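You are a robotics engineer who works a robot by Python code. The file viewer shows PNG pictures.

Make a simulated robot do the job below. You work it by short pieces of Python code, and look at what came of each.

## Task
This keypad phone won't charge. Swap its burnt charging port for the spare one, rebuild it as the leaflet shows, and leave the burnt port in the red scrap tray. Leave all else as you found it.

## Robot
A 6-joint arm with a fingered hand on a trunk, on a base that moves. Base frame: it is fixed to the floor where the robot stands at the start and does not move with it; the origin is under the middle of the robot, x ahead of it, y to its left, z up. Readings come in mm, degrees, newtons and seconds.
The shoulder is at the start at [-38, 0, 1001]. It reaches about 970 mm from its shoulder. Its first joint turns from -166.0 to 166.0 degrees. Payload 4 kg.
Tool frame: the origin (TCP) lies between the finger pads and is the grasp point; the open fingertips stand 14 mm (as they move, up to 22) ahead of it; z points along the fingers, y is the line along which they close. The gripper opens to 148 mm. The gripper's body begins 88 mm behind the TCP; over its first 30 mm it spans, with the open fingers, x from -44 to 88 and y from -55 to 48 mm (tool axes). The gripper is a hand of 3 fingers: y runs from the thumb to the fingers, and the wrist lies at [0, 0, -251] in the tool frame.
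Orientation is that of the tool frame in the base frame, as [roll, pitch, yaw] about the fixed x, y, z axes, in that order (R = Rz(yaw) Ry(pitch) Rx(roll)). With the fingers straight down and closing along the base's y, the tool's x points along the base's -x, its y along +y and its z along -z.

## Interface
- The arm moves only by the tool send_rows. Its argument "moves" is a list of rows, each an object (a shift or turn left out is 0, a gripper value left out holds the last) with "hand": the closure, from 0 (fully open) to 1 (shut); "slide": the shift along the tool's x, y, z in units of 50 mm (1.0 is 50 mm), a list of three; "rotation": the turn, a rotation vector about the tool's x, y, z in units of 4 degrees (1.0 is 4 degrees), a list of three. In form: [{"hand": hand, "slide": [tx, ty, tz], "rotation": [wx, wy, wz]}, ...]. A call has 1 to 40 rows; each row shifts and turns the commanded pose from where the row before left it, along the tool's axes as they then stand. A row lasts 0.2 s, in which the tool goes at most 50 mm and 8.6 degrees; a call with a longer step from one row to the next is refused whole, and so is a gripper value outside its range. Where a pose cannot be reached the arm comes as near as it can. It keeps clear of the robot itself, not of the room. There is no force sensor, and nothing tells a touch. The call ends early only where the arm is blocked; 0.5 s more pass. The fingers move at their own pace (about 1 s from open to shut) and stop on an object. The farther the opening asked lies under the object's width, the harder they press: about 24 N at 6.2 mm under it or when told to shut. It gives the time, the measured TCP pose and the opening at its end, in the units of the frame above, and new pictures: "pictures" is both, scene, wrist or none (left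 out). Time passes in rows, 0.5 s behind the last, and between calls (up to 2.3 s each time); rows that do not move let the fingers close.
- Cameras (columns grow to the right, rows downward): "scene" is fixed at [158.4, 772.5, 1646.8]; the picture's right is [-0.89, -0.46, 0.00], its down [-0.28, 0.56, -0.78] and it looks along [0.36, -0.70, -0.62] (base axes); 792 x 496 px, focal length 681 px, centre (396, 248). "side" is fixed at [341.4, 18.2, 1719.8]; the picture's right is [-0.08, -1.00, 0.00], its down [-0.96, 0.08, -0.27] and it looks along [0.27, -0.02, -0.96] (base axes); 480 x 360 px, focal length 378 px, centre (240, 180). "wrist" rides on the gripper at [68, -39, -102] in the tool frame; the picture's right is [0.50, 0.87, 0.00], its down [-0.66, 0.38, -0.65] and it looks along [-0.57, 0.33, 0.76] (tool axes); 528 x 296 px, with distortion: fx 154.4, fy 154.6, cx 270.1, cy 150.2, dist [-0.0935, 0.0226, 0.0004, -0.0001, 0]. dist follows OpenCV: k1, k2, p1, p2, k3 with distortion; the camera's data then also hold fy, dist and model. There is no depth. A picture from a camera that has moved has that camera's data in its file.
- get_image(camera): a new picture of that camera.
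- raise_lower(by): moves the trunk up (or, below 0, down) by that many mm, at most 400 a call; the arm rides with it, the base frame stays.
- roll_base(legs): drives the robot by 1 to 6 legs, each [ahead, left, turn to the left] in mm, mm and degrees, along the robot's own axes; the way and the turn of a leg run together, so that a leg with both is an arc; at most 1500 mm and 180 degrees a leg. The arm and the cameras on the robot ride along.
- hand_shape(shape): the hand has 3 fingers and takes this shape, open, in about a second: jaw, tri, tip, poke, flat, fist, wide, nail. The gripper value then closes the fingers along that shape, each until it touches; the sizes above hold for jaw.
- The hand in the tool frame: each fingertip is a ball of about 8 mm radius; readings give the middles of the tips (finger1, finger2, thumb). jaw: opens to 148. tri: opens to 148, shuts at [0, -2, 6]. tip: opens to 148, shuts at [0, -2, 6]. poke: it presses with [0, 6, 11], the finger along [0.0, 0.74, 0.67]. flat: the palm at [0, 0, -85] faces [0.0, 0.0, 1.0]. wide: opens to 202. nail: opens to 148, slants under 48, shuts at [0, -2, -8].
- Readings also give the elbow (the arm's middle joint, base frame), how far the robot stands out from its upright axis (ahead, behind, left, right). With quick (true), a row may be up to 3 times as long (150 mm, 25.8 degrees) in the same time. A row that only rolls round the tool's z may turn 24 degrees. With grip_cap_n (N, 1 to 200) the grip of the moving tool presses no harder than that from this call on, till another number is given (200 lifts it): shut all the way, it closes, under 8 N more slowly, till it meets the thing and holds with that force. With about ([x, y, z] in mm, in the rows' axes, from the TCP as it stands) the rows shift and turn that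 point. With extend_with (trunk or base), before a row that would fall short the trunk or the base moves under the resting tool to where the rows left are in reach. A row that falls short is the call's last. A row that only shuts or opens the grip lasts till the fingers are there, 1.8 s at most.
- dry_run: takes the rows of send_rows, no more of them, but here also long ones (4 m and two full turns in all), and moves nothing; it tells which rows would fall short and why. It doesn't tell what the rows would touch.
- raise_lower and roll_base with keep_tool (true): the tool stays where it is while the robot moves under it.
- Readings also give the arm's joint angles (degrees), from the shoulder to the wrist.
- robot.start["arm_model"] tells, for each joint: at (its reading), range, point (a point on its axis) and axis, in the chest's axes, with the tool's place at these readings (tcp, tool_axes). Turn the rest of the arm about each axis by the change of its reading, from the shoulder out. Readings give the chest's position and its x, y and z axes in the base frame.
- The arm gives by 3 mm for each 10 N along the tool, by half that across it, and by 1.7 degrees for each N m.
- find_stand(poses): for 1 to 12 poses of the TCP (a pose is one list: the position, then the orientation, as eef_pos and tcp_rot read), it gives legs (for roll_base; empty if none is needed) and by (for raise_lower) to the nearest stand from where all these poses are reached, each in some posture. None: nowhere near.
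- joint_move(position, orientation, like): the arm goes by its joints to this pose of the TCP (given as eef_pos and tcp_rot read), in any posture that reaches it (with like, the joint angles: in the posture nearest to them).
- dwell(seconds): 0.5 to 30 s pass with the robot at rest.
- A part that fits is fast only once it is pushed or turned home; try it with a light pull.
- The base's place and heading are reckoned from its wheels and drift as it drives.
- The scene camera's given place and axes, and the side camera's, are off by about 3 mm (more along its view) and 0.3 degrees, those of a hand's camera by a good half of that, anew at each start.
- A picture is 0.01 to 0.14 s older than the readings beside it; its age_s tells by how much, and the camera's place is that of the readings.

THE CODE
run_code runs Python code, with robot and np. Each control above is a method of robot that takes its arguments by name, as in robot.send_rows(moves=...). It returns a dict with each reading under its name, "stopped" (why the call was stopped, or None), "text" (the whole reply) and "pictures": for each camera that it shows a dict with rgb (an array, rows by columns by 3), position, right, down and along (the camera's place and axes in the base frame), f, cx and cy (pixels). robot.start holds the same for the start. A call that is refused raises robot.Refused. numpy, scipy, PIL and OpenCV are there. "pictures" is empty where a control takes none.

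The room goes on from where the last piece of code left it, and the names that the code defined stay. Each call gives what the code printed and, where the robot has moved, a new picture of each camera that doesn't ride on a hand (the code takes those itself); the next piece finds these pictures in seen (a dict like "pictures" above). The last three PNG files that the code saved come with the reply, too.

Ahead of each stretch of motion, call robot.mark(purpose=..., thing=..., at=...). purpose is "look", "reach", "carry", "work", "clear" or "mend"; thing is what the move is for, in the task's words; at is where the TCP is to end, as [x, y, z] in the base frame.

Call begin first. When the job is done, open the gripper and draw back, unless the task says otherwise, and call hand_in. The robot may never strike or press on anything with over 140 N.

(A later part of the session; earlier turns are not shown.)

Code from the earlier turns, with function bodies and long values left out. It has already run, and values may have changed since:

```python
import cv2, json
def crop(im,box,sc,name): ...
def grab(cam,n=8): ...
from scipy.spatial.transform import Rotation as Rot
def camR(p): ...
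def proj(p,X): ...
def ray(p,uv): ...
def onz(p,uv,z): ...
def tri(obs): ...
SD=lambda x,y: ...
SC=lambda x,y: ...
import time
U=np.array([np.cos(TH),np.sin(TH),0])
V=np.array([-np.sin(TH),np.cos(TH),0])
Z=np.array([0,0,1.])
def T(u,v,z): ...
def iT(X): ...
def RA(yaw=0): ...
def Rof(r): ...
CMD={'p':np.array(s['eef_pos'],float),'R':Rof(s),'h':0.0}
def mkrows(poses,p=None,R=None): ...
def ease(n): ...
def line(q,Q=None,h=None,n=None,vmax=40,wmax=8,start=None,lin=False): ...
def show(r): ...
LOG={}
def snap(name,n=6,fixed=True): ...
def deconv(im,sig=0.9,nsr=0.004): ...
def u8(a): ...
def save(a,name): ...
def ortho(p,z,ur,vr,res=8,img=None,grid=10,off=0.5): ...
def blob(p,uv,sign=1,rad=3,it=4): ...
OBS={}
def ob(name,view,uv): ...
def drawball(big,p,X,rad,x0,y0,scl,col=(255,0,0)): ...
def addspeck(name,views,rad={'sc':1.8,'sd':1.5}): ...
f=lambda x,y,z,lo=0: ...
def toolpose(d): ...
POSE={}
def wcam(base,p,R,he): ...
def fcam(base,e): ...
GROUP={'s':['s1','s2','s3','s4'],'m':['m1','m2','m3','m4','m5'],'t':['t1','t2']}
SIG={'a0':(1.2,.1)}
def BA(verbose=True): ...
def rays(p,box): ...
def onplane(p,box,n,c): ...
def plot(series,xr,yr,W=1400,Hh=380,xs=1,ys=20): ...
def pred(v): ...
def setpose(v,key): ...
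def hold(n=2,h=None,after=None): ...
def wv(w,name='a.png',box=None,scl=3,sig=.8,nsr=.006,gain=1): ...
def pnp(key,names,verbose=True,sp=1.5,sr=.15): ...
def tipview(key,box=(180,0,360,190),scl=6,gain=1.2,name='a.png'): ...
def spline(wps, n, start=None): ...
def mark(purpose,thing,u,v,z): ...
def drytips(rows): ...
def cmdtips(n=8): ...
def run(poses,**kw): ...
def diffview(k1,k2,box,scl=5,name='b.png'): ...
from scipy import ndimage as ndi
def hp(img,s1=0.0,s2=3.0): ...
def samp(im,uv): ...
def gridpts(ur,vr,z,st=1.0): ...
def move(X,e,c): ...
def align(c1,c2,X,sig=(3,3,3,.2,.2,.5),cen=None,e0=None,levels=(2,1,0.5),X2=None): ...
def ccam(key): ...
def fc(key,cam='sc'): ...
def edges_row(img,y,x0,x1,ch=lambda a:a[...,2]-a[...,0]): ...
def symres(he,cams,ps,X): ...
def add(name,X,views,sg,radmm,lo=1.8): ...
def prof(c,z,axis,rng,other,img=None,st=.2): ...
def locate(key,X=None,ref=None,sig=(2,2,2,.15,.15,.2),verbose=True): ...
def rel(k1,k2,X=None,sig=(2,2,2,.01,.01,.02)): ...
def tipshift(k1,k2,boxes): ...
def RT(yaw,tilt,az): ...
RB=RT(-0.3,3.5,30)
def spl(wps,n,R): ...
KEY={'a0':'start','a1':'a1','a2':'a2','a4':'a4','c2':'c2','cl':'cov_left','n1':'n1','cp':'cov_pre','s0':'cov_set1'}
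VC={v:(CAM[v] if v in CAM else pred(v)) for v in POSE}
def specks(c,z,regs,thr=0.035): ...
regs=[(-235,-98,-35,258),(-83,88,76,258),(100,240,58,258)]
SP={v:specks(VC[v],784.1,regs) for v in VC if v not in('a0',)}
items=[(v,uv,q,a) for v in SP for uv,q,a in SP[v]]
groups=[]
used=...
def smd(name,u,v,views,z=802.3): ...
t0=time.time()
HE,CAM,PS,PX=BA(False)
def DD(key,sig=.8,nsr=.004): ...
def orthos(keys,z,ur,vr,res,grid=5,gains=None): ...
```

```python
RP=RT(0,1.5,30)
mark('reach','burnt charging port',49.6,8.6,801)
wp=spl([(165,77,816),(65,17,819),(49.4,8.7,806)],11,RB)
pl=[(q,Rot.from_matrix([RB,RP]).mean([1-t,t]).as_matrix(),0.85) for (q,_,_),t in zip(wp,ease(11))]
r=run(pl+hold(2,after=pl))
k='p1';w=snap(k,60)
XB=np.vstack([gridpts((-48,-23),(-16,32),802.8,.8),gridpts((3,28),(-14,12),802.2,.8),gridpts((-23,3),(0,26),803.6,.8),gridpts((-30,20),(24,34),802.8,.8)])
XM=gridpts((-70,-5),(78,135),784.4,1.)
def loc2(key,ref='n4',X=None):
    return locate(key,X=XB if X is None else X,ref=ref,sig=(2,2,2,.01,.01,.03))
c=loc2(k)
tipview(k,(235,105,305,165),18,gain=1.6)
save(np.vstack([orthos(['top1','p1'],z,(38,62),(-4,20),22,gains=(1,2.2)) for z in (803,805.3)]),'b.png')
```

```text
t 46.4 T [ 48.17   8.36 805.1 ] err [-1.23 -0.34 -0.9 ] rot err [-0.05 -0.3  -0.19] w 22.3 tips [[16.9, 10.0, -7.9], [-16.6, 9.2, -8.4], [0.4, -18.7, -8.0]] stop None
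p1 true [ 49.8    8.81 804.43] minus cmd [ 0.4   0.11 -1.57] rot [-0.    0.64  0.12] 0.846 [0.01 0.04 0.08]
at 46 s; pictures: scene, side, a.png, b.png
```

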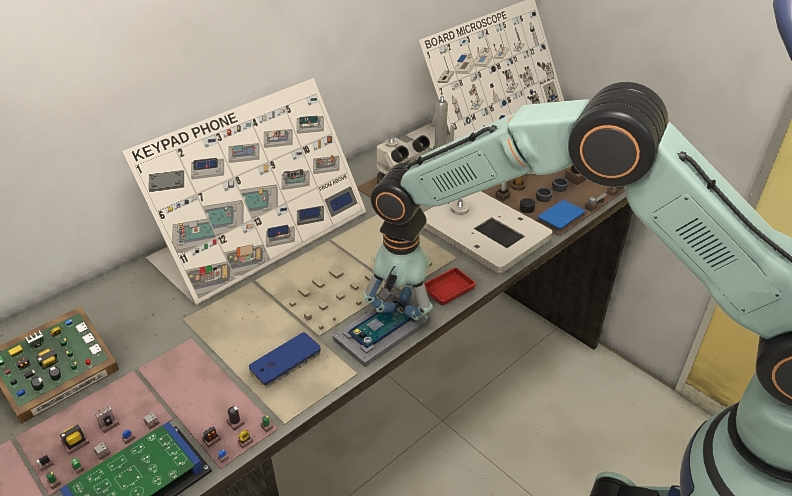

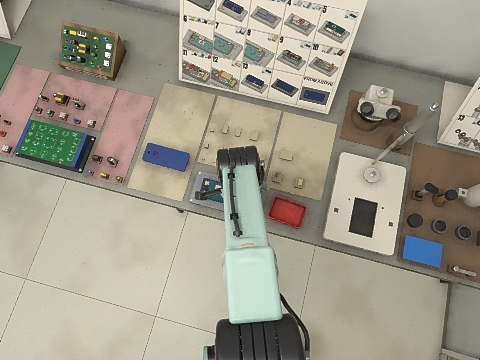

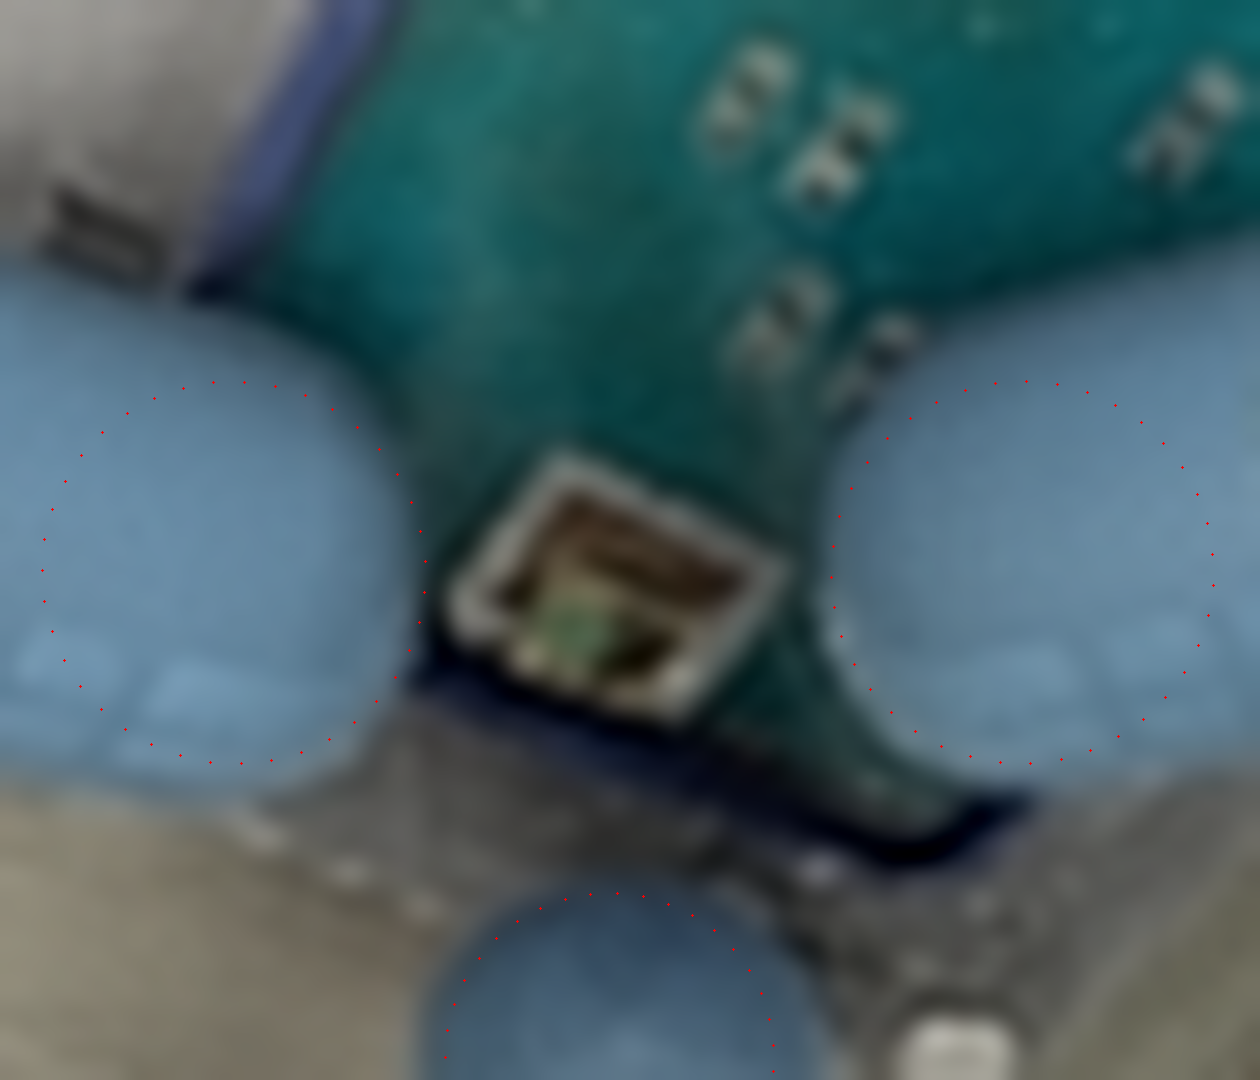

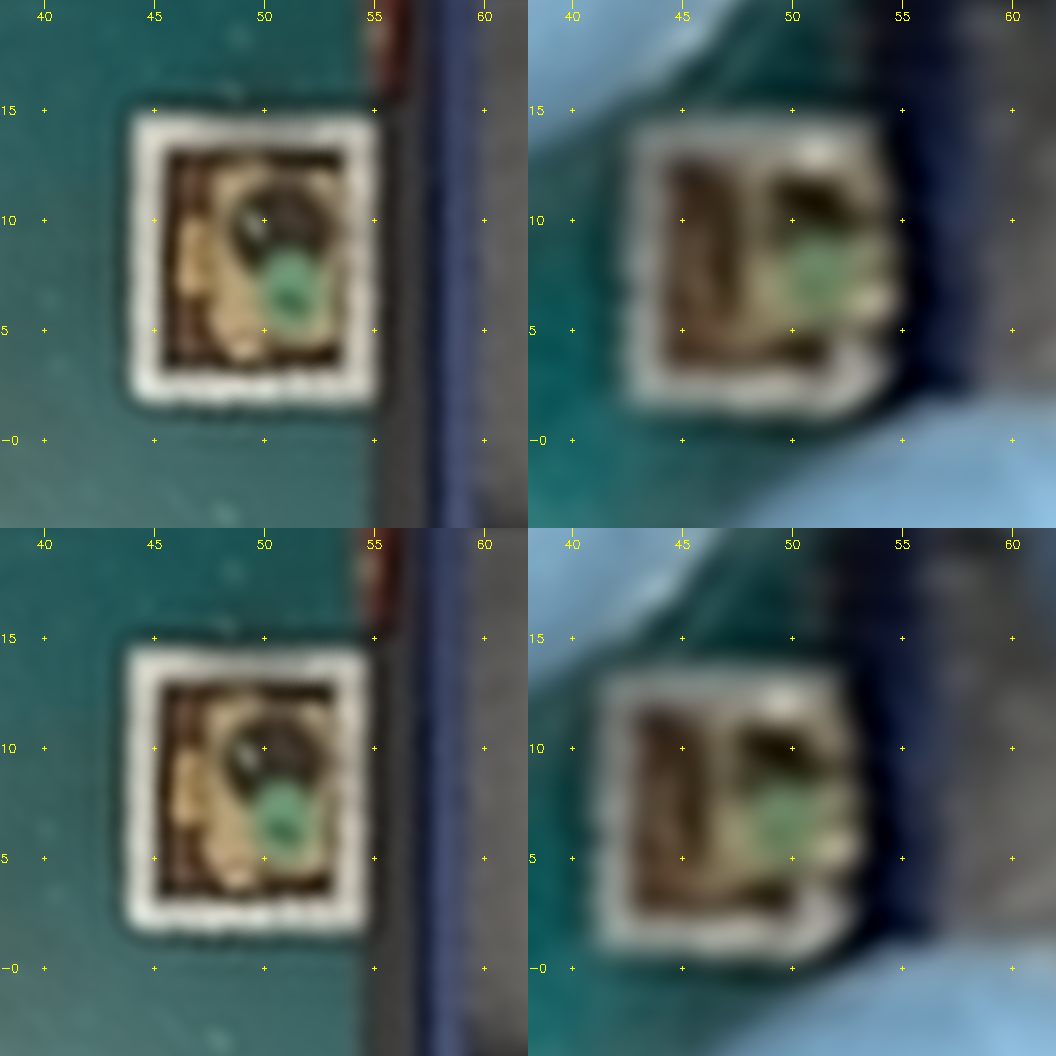

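```python
def worldpts(c,ytop=100,step=1,excl=None):
    d=rays(c,(0,0,528,296));o=np.asarray(c['position']);ys,xs=np.mgrid[0:296,0:528]
    def hit(z): 
        t=(z-o[2])/np.minimum(d[...,2],-1e-3);return o+d*t[...,None]
    X=hit(784.4);q=iT(X);ok=(d[...,2]<-.15)&(q[...,1]<258)&(q[...,0]<250)&(q[...,0]>-245)
    Xf=hit(0.);fl=(q[...,1]<-62)&(d[...,2]<-.3);X[fl]=Xf[fl];ok|=fl
    Xh=hit(795.2);qh=iT(Xh);m=(abs(qh[...,0]-2.3)<77.5)&(abs(qh[...,1]-8.2)<42);X[m]=Xh[m]
    Xp=hit(802.6);qp=iT(Xp);m=(abs(qp[...,0]-2.3)<58)&(abs(qp[...,1]-8.4)<25.5);X[m]=Xp[m]
    ok&=~((ys>ytop)&(xs>112)&(xs<425))&(ys<232)&(xs>3)&(xs<524)&(ys>3)
    if excl is not None: ok&=~excl(iT(X))
    g=hp(c['avg'],1,4).mean(2);gm=np.hypot(*np.gradient(g));ok&=gm>0.004
    P_=X[ok];return P_[::max(1,len(P_)//7000)]
def loc3(key,ref,ytop=100,excl=None,verbose=True):
    d=LOG[key];c=ccam(key);p,R=d['cmd']['p'],d['cmd']['R']
    e,ncc,sg=align(LOG[ref]['cam'],c,worldpts(LOG[ref]['cam'],ytop,excl=excl),sig=(3,3,3,.3,.3,.3),cen=p,levels=(1.5,.7))
    Q=Rot.from_rotvec(e[3]*U+e[4]*V+e[5]*Z,degrees=True).as_matrix()
    d['p']=p-Q.T@(e[0]*U+e[1]*V+e[2]*Z);d['R']=Q.T@R;d['cam']=wcam(d['w'],d['p'],d['R'],HE)
    if verbose: print(key,'ref',ref,'true',iT(d['p']),'minus cmd',iT(d['p'])-iT(p),'rot',-e[3:],ncc)
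    return d['cam']
for ref in ('n2','br_up','n4'): loc3('p1',ref)
for k in ('n5','br_grip'): loc3(k,'n4')
save(np.vstack([orthos(['top1','p1'],z,(38,62),(-4,20),22,gains=(1,2.2)) for z in (803,805.3)]),'b.png')
```

```text
p1 ref n2 true [ 49.73   8.28 805.21] minus cmd [ 0.33 -0.42 -0.79] rot [ 0.14 -0.11 -0.31] 0.966
p1 ref br_up true [ 49.93   8.26 805.98] minus cmd [ 0.53 -0.44 -0.02] rot [ 0.17 -0.36 -0.2 ] 0.978
p1 ref n4 true [ 49.78   8.14 805.8 ] minus cmd [ 0.38 -0.56 -0.2 ] rot [-0.01 -0.22 -0.3 ] 0.979
n5 ref n4 true [ 49.86   8.59 800.33] minus cmd [ 0.26 -0.41  0.83] rot [0.02 0.03 0.06] 0.991
br_grip ref n4 true [ 49.49   8.29 801.17] minus cmd [-0.31 -0.11  0.37] rot [-0.17  0.32 -0.03] 0.957
at 46 s; pictures: b.png
```

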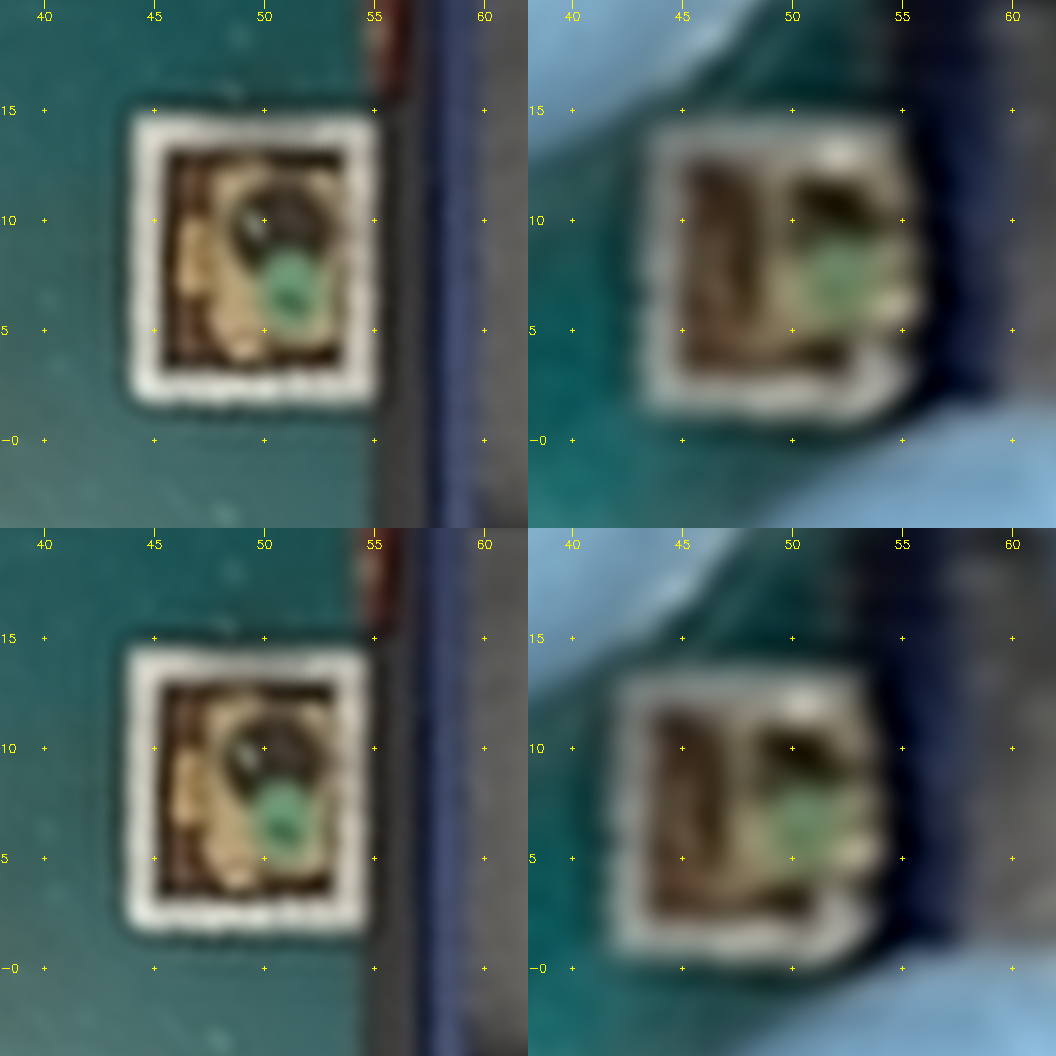

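```python
RP=RT(0.3,2.5,30)
pl=line(T(49.25,8.9,801.1),RP,n=3)
r=run(pl+hold(2,after=pl))
k='p2';w=snap(k,30,False);c=loc3(k,'n4');print(tipshift('p1',k,[(215,114,232,130),(305,114,322,130),(260,174,279,192)]))
tipview(k,(235,105,305,165),18,gain=1.6)
```

```text
t 47.5 T [ 49.57   9.49 801.8 ] err [0.32 0.59 0.7 ] rot err [ 0.06  0.17 -0.17] w 22.3 tips [[16.9, 10.0, -7.9], [-16.6, 9.2, -8.4], [0.4, -18.7, -8.0]] stop None
p2 ref n4 true [ 49.8    8.36 800.96] minus cmd [ 0.55 -0.54 -0.14] rot [-0.07  0.42 -0.28] 0.974
[array([-0.01, -0.  ]), array([ 0.03, -0.01]), array([0.01, 0.05])]
at 48 s; pictures: scene, side, a.png
```

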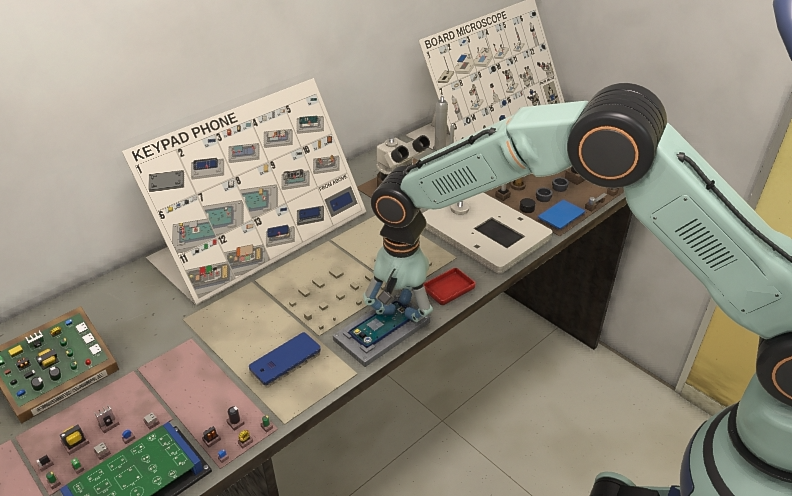

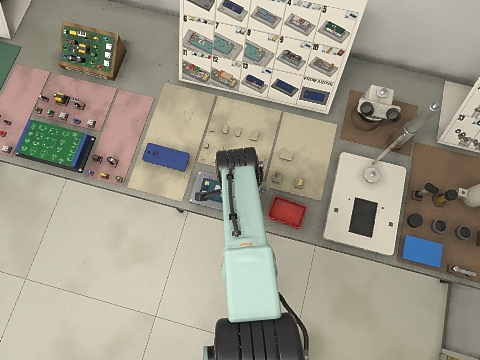

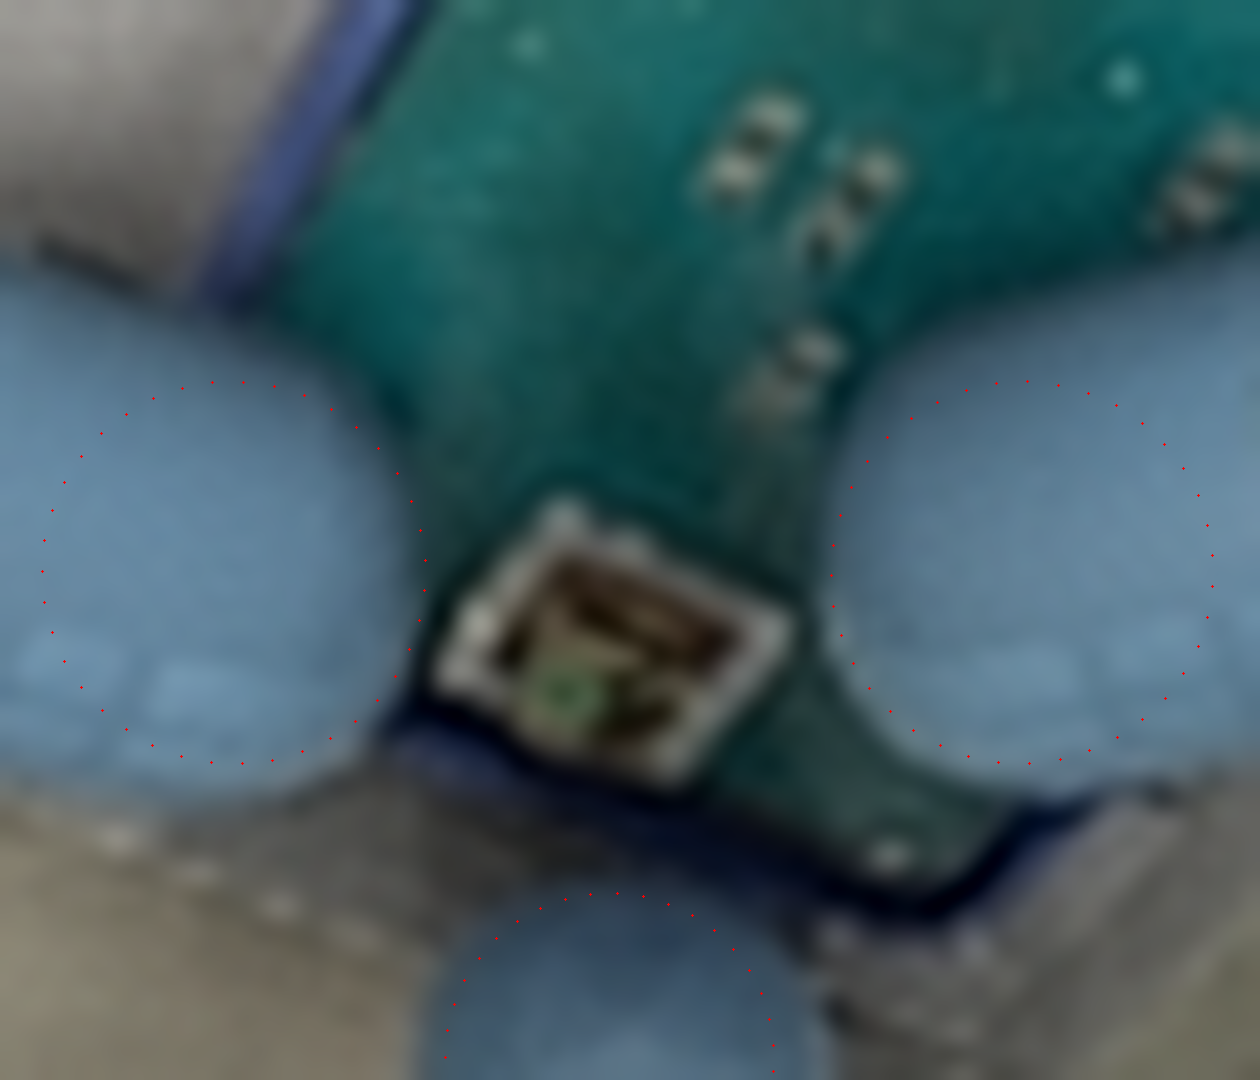

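```python
mark('work','burnt charging port',49.25,8.9,801.1)
r=run(hold(1,1.0)+hold(2),grip_cap_n=5)
k='p_grip';w=snap(k,40,False);c=loc3(k,'p2')
print([iT(LOG[k]['p']+LOG[k]['R']@np.array(t)) for t in r['fingertips']])
tipview(k,(235,105,305,165),18,gain=2)
```

```text
t 49.3 T [ 49.57   9.81 802.2 ] err [0.32 0.91 1.1 ] rot err [ 0.06  0.17 -0.17] w 1.7 tips [[8.2, 4.4, -6.9], [-7.8, 4.9, -8.0], [-0.2, -10.0, -7.9]] stop None
p_grip ref p2 true [ 49.91   8.61 801.43] minus cmd [ 0.66 -0.29  0.33] rot [-0.04  0.42 -0.28] 0.993
[array([ 41.5 ,  12.86, 808.16]), array([ 57.46,  13.34, 809.76]), array([ 49.87,  -1.56, 809.12])]
at 49 s; pictures: scene, side, a.png
```

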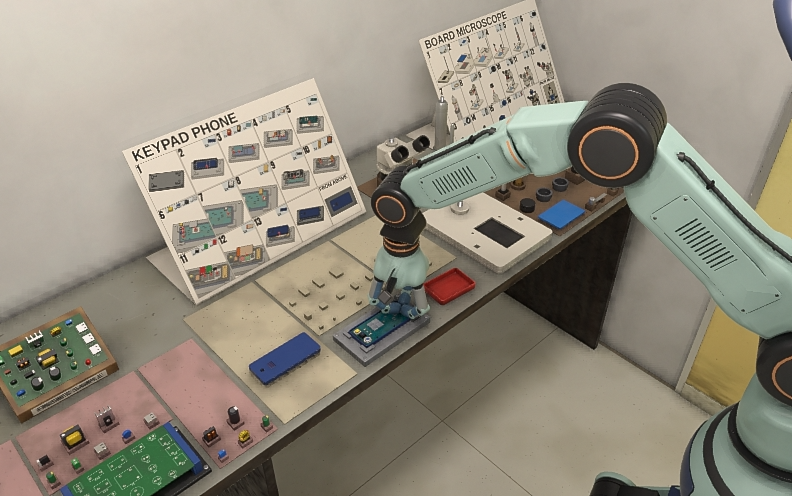

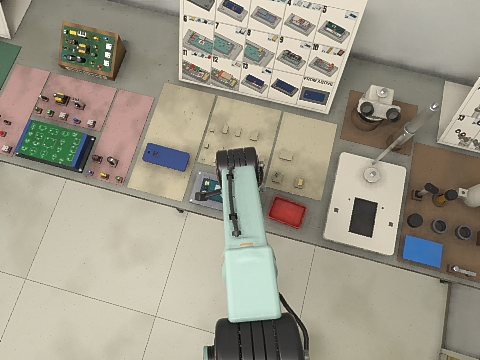

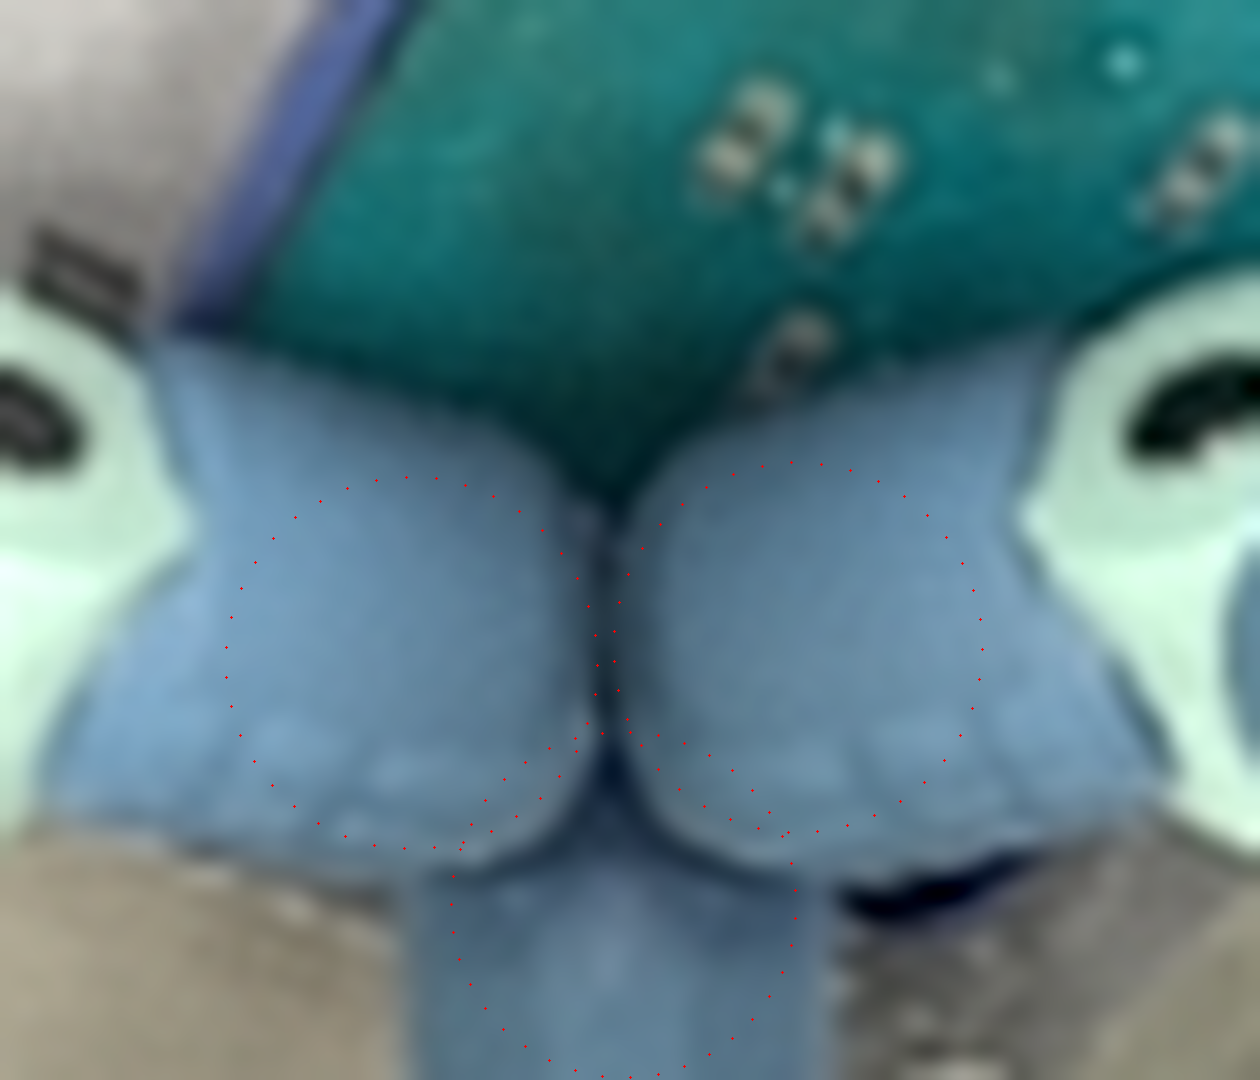

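```python
mark('work','burnt charging port',49.25,8.9,820)
pl=[(T(49.25,8.9,z),RP,None) for z in (803,806,813,820)]
r=run(pl+hold(1,after=pl))
k='p_up';w=snap(k,40);c=loc3(k,'n2')
tipview(k,(235,95,305,155),18,gain=1.8);crop(LOG[k]['sc']['rgb'],(375,275,430,330),18,'c.png')
```

```text
t 50.6 T [ 49.5    8.51 819.9 ] err [ 0.25 -0.39 -0.1 ] rot err [ 0.06  0.17 -0.17] w 1.7 tips [[8.2, 4.4, -6.9], [-7.8, 4.9, -8.0], [-0.2, -10.0, -7.9]] stop None
p_up ref n2 true [ 49.45   9.08 819.34] minus cmd [ 0.2   0.18 -0.66] rot [-0.05  0.35 -0.26] 0.975
at 51 s; pictures: scene, side, a.png, c.png
```

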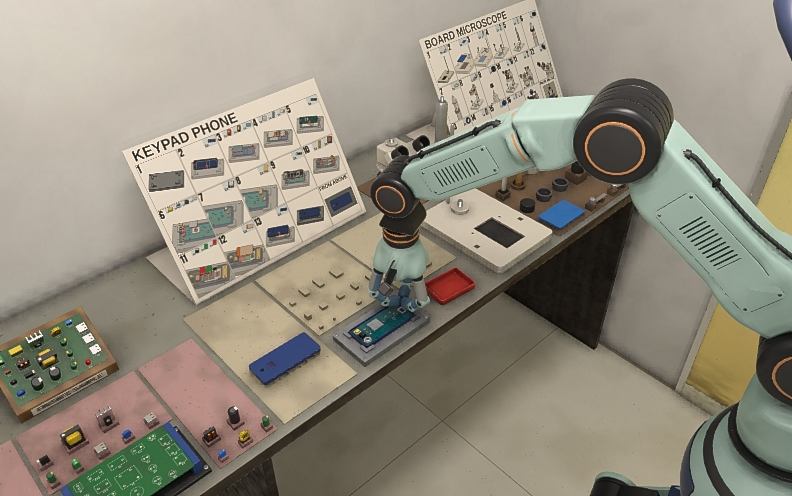

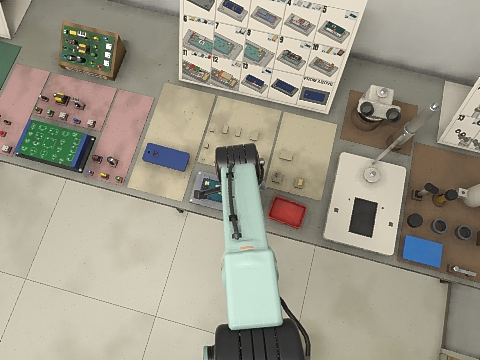

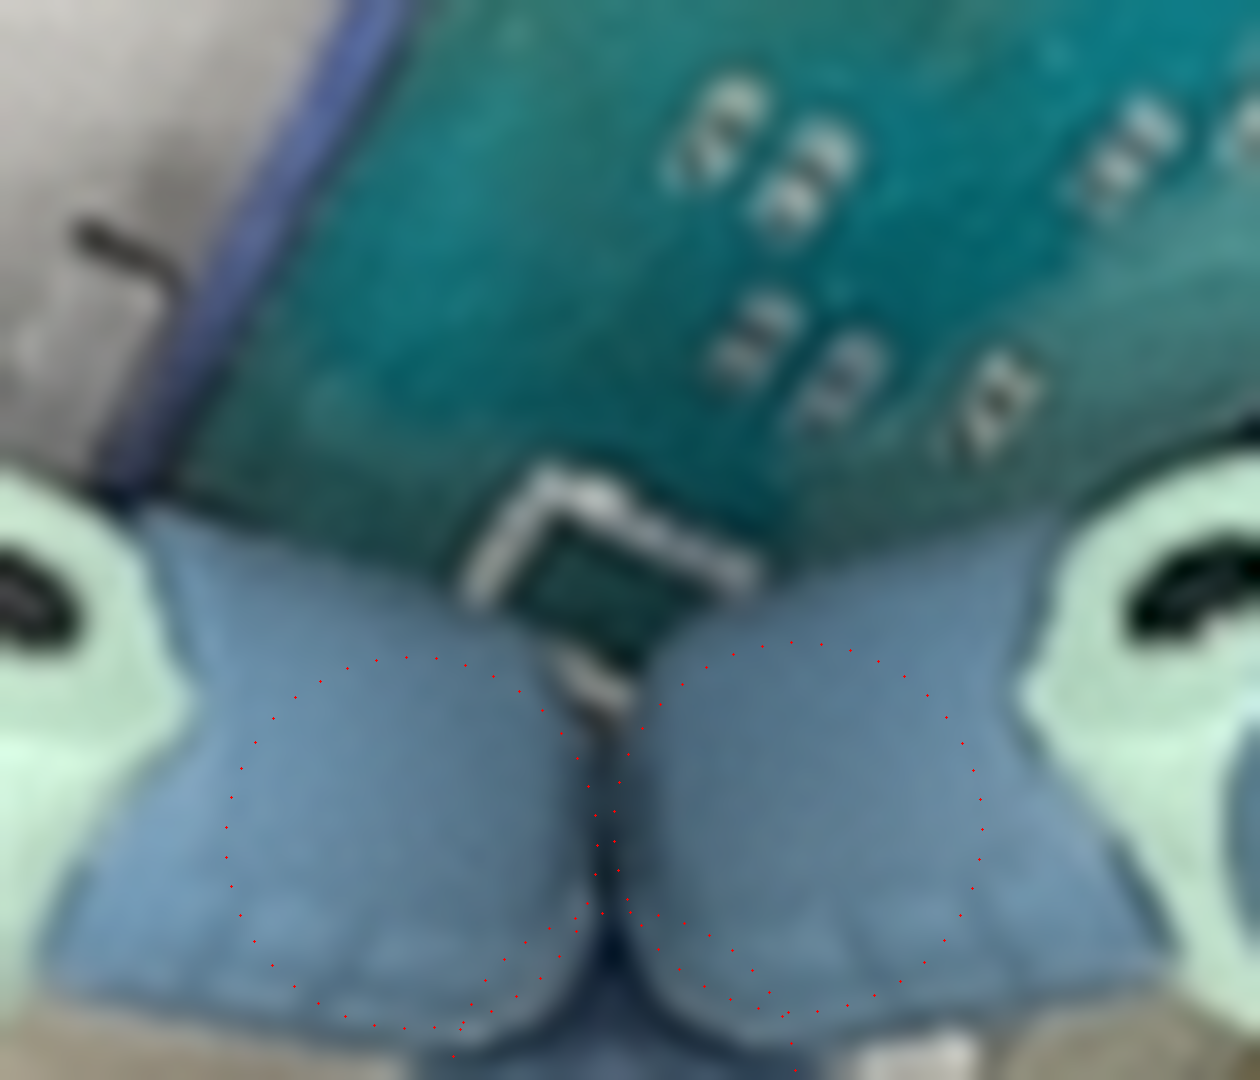

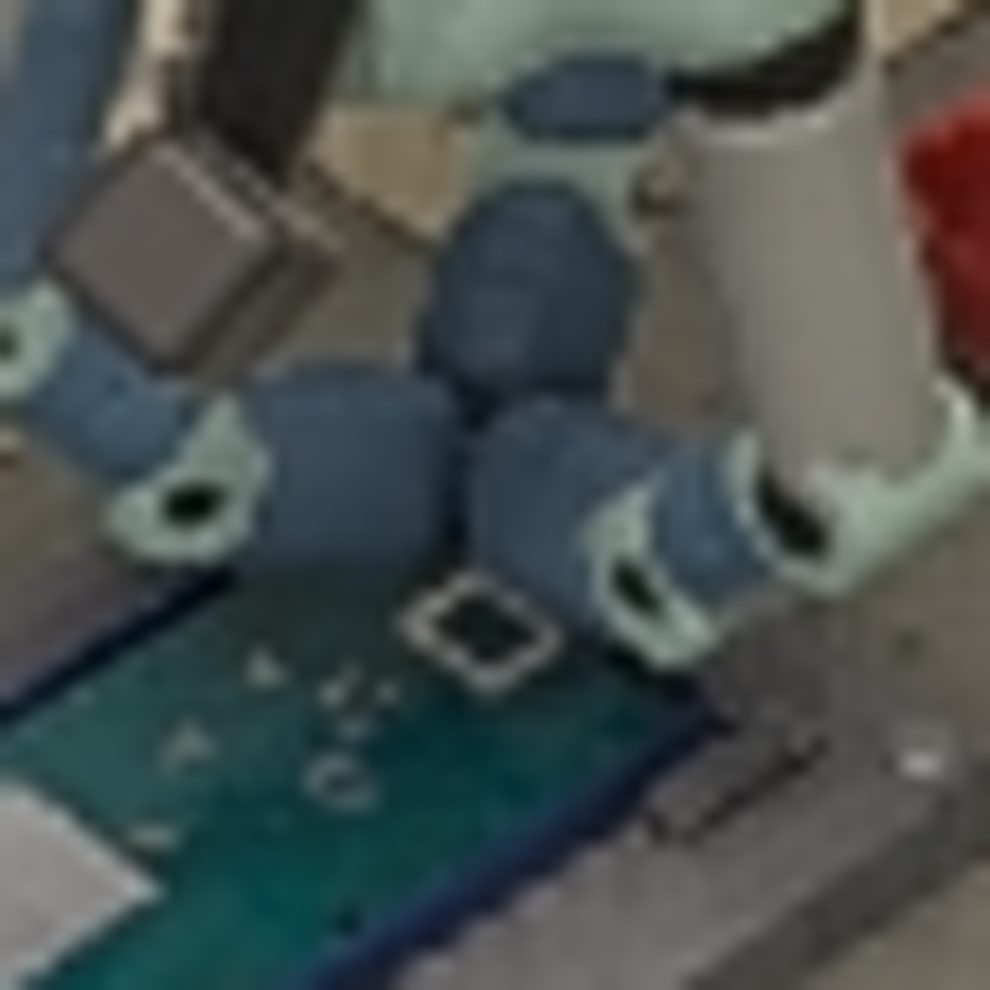

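```python
scb=fc('p_up');sdb=fc('cov_left','sd')
outs=[]
for z in (795,):
    outs=[ortho(c_,z,(110,230),(-35,55),6,im) for c_,im in ((scb,None),(sdb,None),(CAM['a1'],DD('a1',.8,.01)),(CAM['r2c'],DD('r2c')))]
save(np.vstack([np.hstack(outs[:2]),np.hstack(outs[2:])]),'a.png')
# finger joints of finger1 in the tool frame (its discs lie 10 mm beside the finger's plane)
cT=wcam(w,np.zeros(3),np.eye(3),HE);a30=np.array([np.cos(np.pi/6),.5,0]);n30=np.array([.5,-np.cos(np.pi/6),0])
for uv in ((150+937/6,752/6),(150+1213/6,828/6)):
    d_=ray(cT,uv);t=(10-cT['position']@n30)/(d_@n30);X=cT['position']+t*d_;print(X@a30,X[2])
```

```text
33.620511835574916 -16.99841468093173
52.672548365531156 -43.65763824566124
at 51 s; pictures: a.png
```

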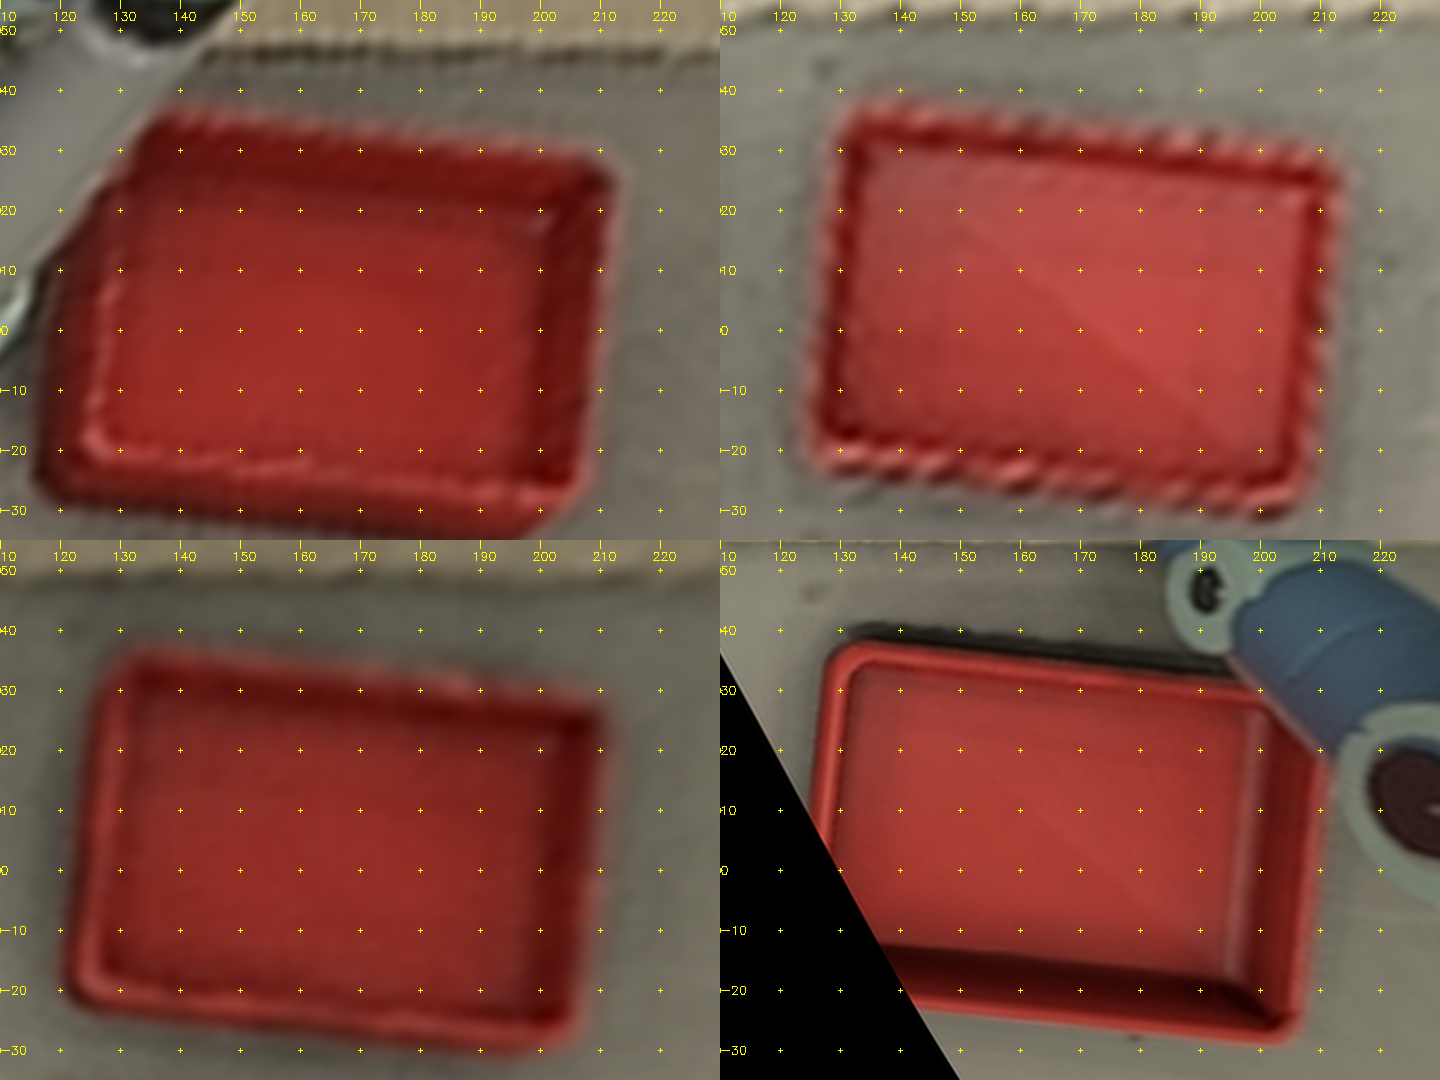

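```python
mark('carry','burnt charging port',166,11,788)
pl=spl([(150,11,812),(166,11.2,787.8)],11,RP)
r=run(pl+hold(1,after=pl))
mark('clear','burnt charging port',166,11,808)
pl=hold(1,0.93)+hold(1);pl+=line(T(166,11.2,808),h=0.87,start=(CMD['p'],CMD['R'],0.93),n=4)
r=run(pl+hold(1,after=pl))
k='tray1';w=snap(k,30)
wv(w,'a.png',(170,30,400,200),6);crop(LOG[k]['sc']['rgb'],(380,235,490,320),12,'c.png')
```

```text
t 53.0 T [167.26  11.49 789.3 ] err [1.26 0.29 1.5 ] rot err [-0.04 -0.33 -0.08] w 1.7 tips [[8.2, 4.4, -6.9], [-7.8, 4.9, -8.0], [-0.2, -10.0, -7.9]] stop None
t 55.2 T [166.45  12.58 808.4 ] err [0.45 1.38 0.4 ] rot err [-0.04 -0.33 -0.08] w 18.2 tips [[15.5, 9.2, -8.3], [-14.9, 9.0, -8.1], [0.6, -16.9, -8.8]] stop None
at 55 s; pictures: scene, side, a.png, c.png
```

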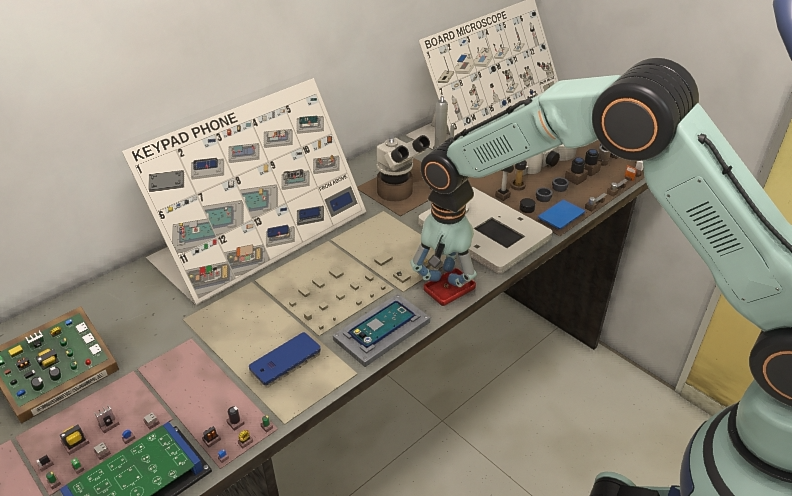

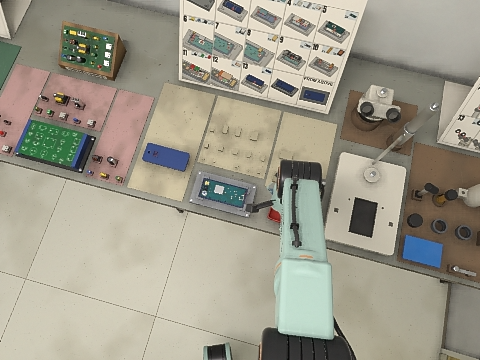

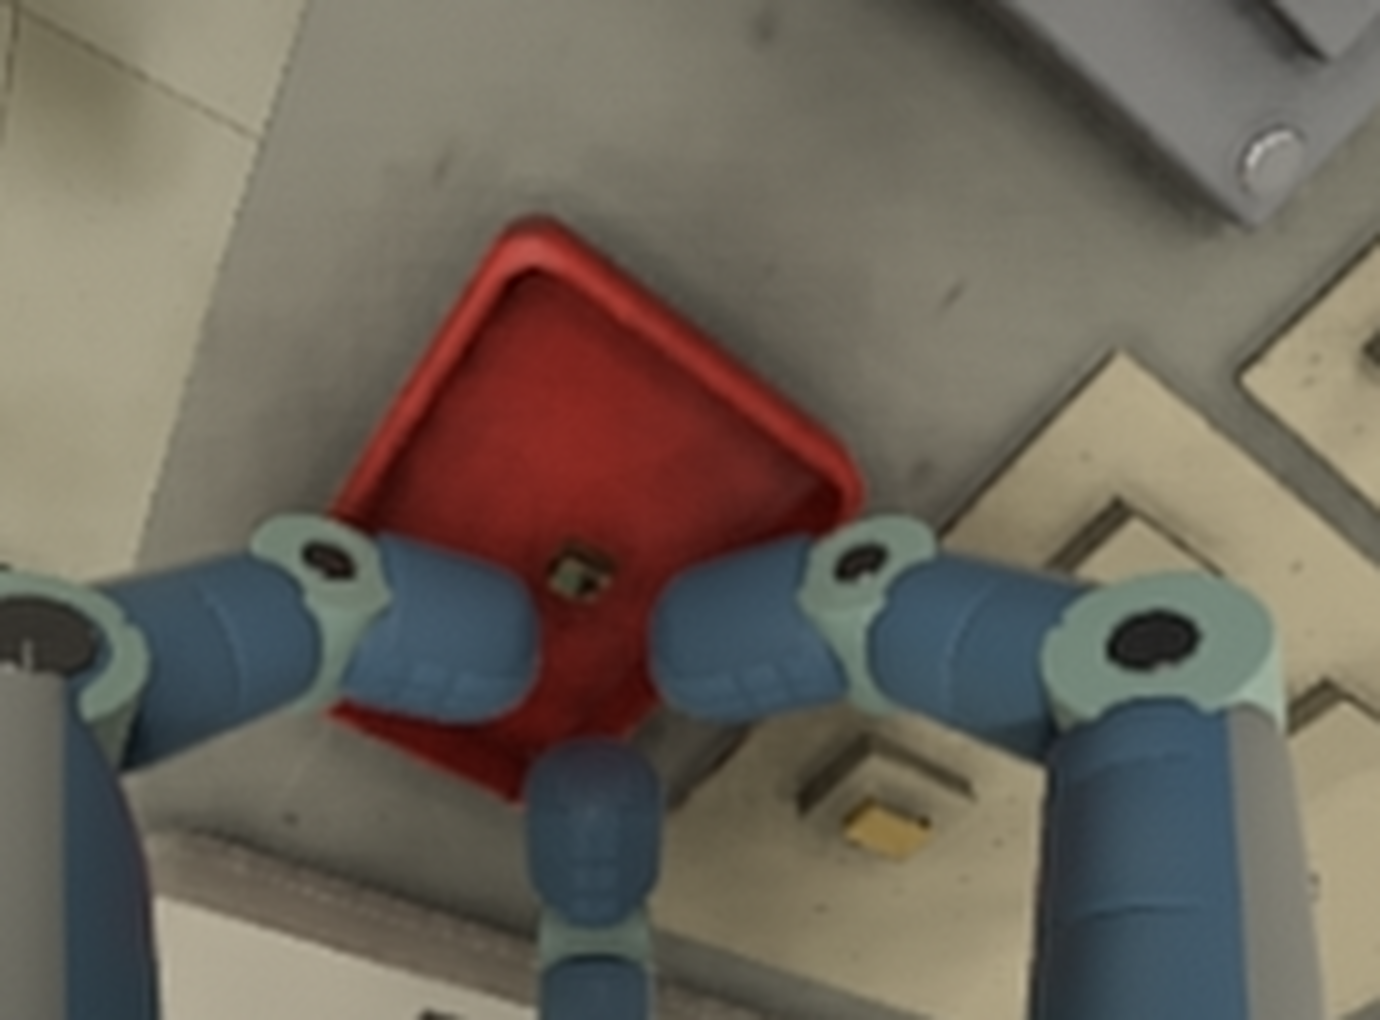

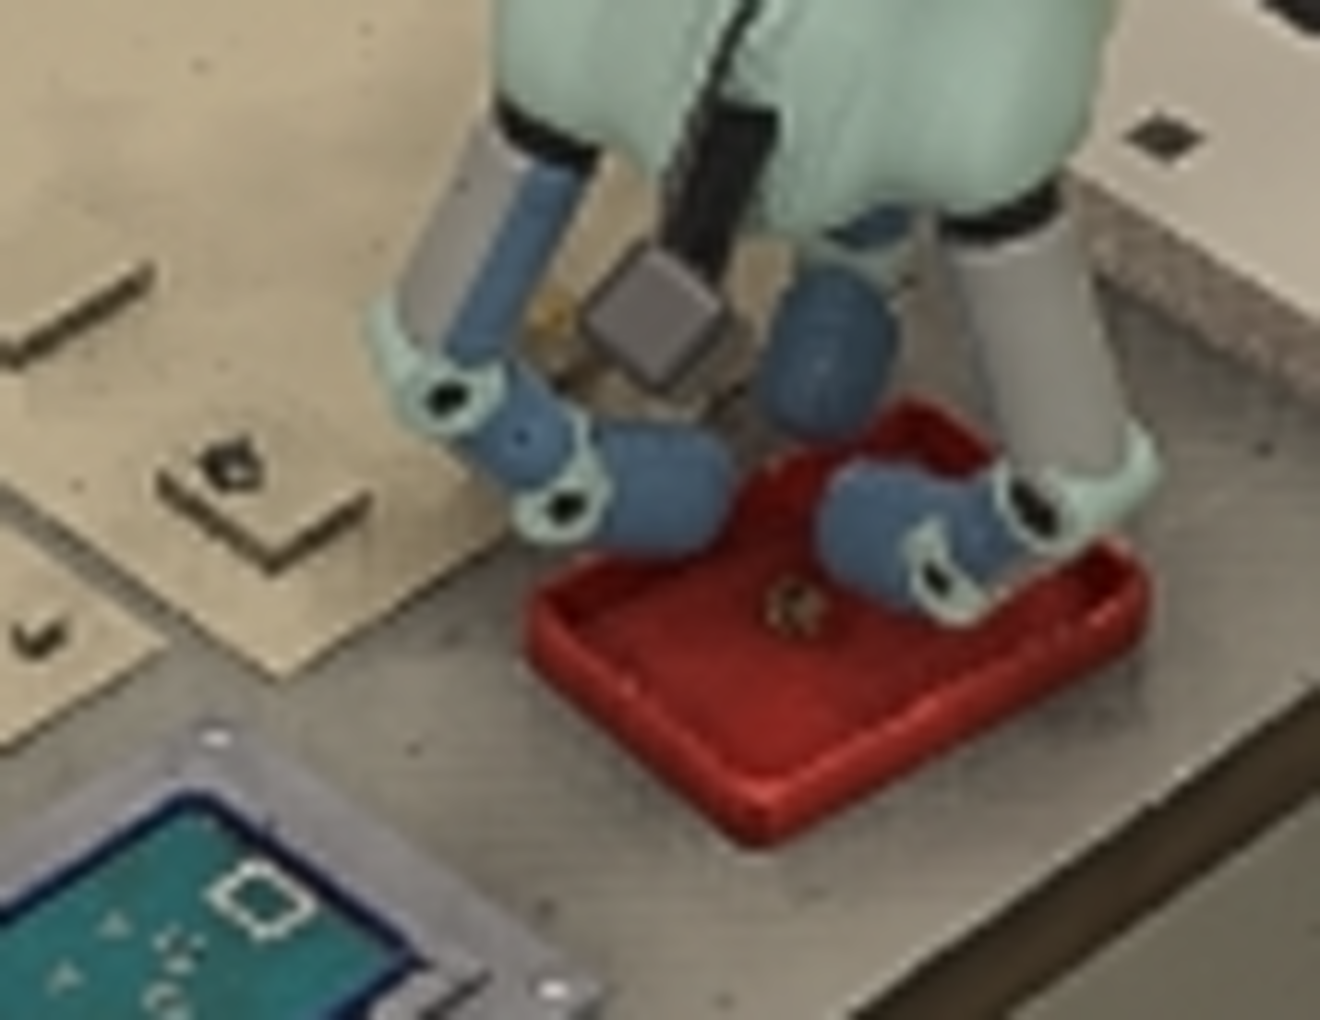

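```python
def blend(wp,R0,R1,h=None):
    return [(q,Rot.from_matrix([R0,R1]).mean([1-t,t]).as_matrix(),h) for (q,_,_),t in zip(wp,ease(len(wp)))]
RS=RT(-19,2.2,11)
mark('reach','spare charging port',121,91.4,790.2)
pl=blend(spl([(128,79,808),(121,91.4,795)],8,RP),RP,RS,0.85)
r=run(pl+hold(2,after=pl))
k='s1';w=snap(k,60);LOG[k]['cam']=c=ccam(k)
VC['s1v']=c
sp=specks(c,784.4,regs);ref={k_:iT(X) for k_,X in PX.items() if k_ in GROUP['m']}
print([(np.round(q[:2],1).tolist(),np.round(q-min(ref.values(),key=lambda x:np.linalg.norm(x-q)),2)[:2].tolist()) for uv,q,a in sp if min(np.linalg.norm(x-q) for x in ref.values())<2])
for rf in ('top1','r2a'): loc3(k,rf)
tipview(k,(235,105,305,165),18,gain=1.3)
save(np.vstack([orthos(['r2a','r2c','s1'],z,(111,131),(81,101),24,gains=(1.2,1.2,1.5)) for z in (791,794)]),'b.png')
```

```text
t 57.4 T [120.5  92.  796.1] err [-0.5  0.6  1.1] rot err [ 0.01  0.32 -0.18] w 21.5 tips [[16.8, 9.9, -8.3], [-15.7, 8.7, -8.7], [-0.1, -19.0, -8.7]] stop None
[([49.5, 109.6], [-0.31, -0.71]), ([46.9, 150.8], [-0.44, -1.01]), ([62.0, 140.7], [-0.45, -1.03]), ([73.4, 184.0], [-0.65, -0.93])]
s1 ref top1 true [119.4   92.88 791.4 ] minus cmd [-1.6   1.48 -3.6 ] rot [-1.17  1.68  1.01] 0.185
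s1 ref r2a true [121.47  91.95 795.82] minus cmd [0.47 0.55 0.82] rot [ 2.4  -0.23  1.24] 0.237
at 57 s; pictures: scene, side, a.png, b.png
```

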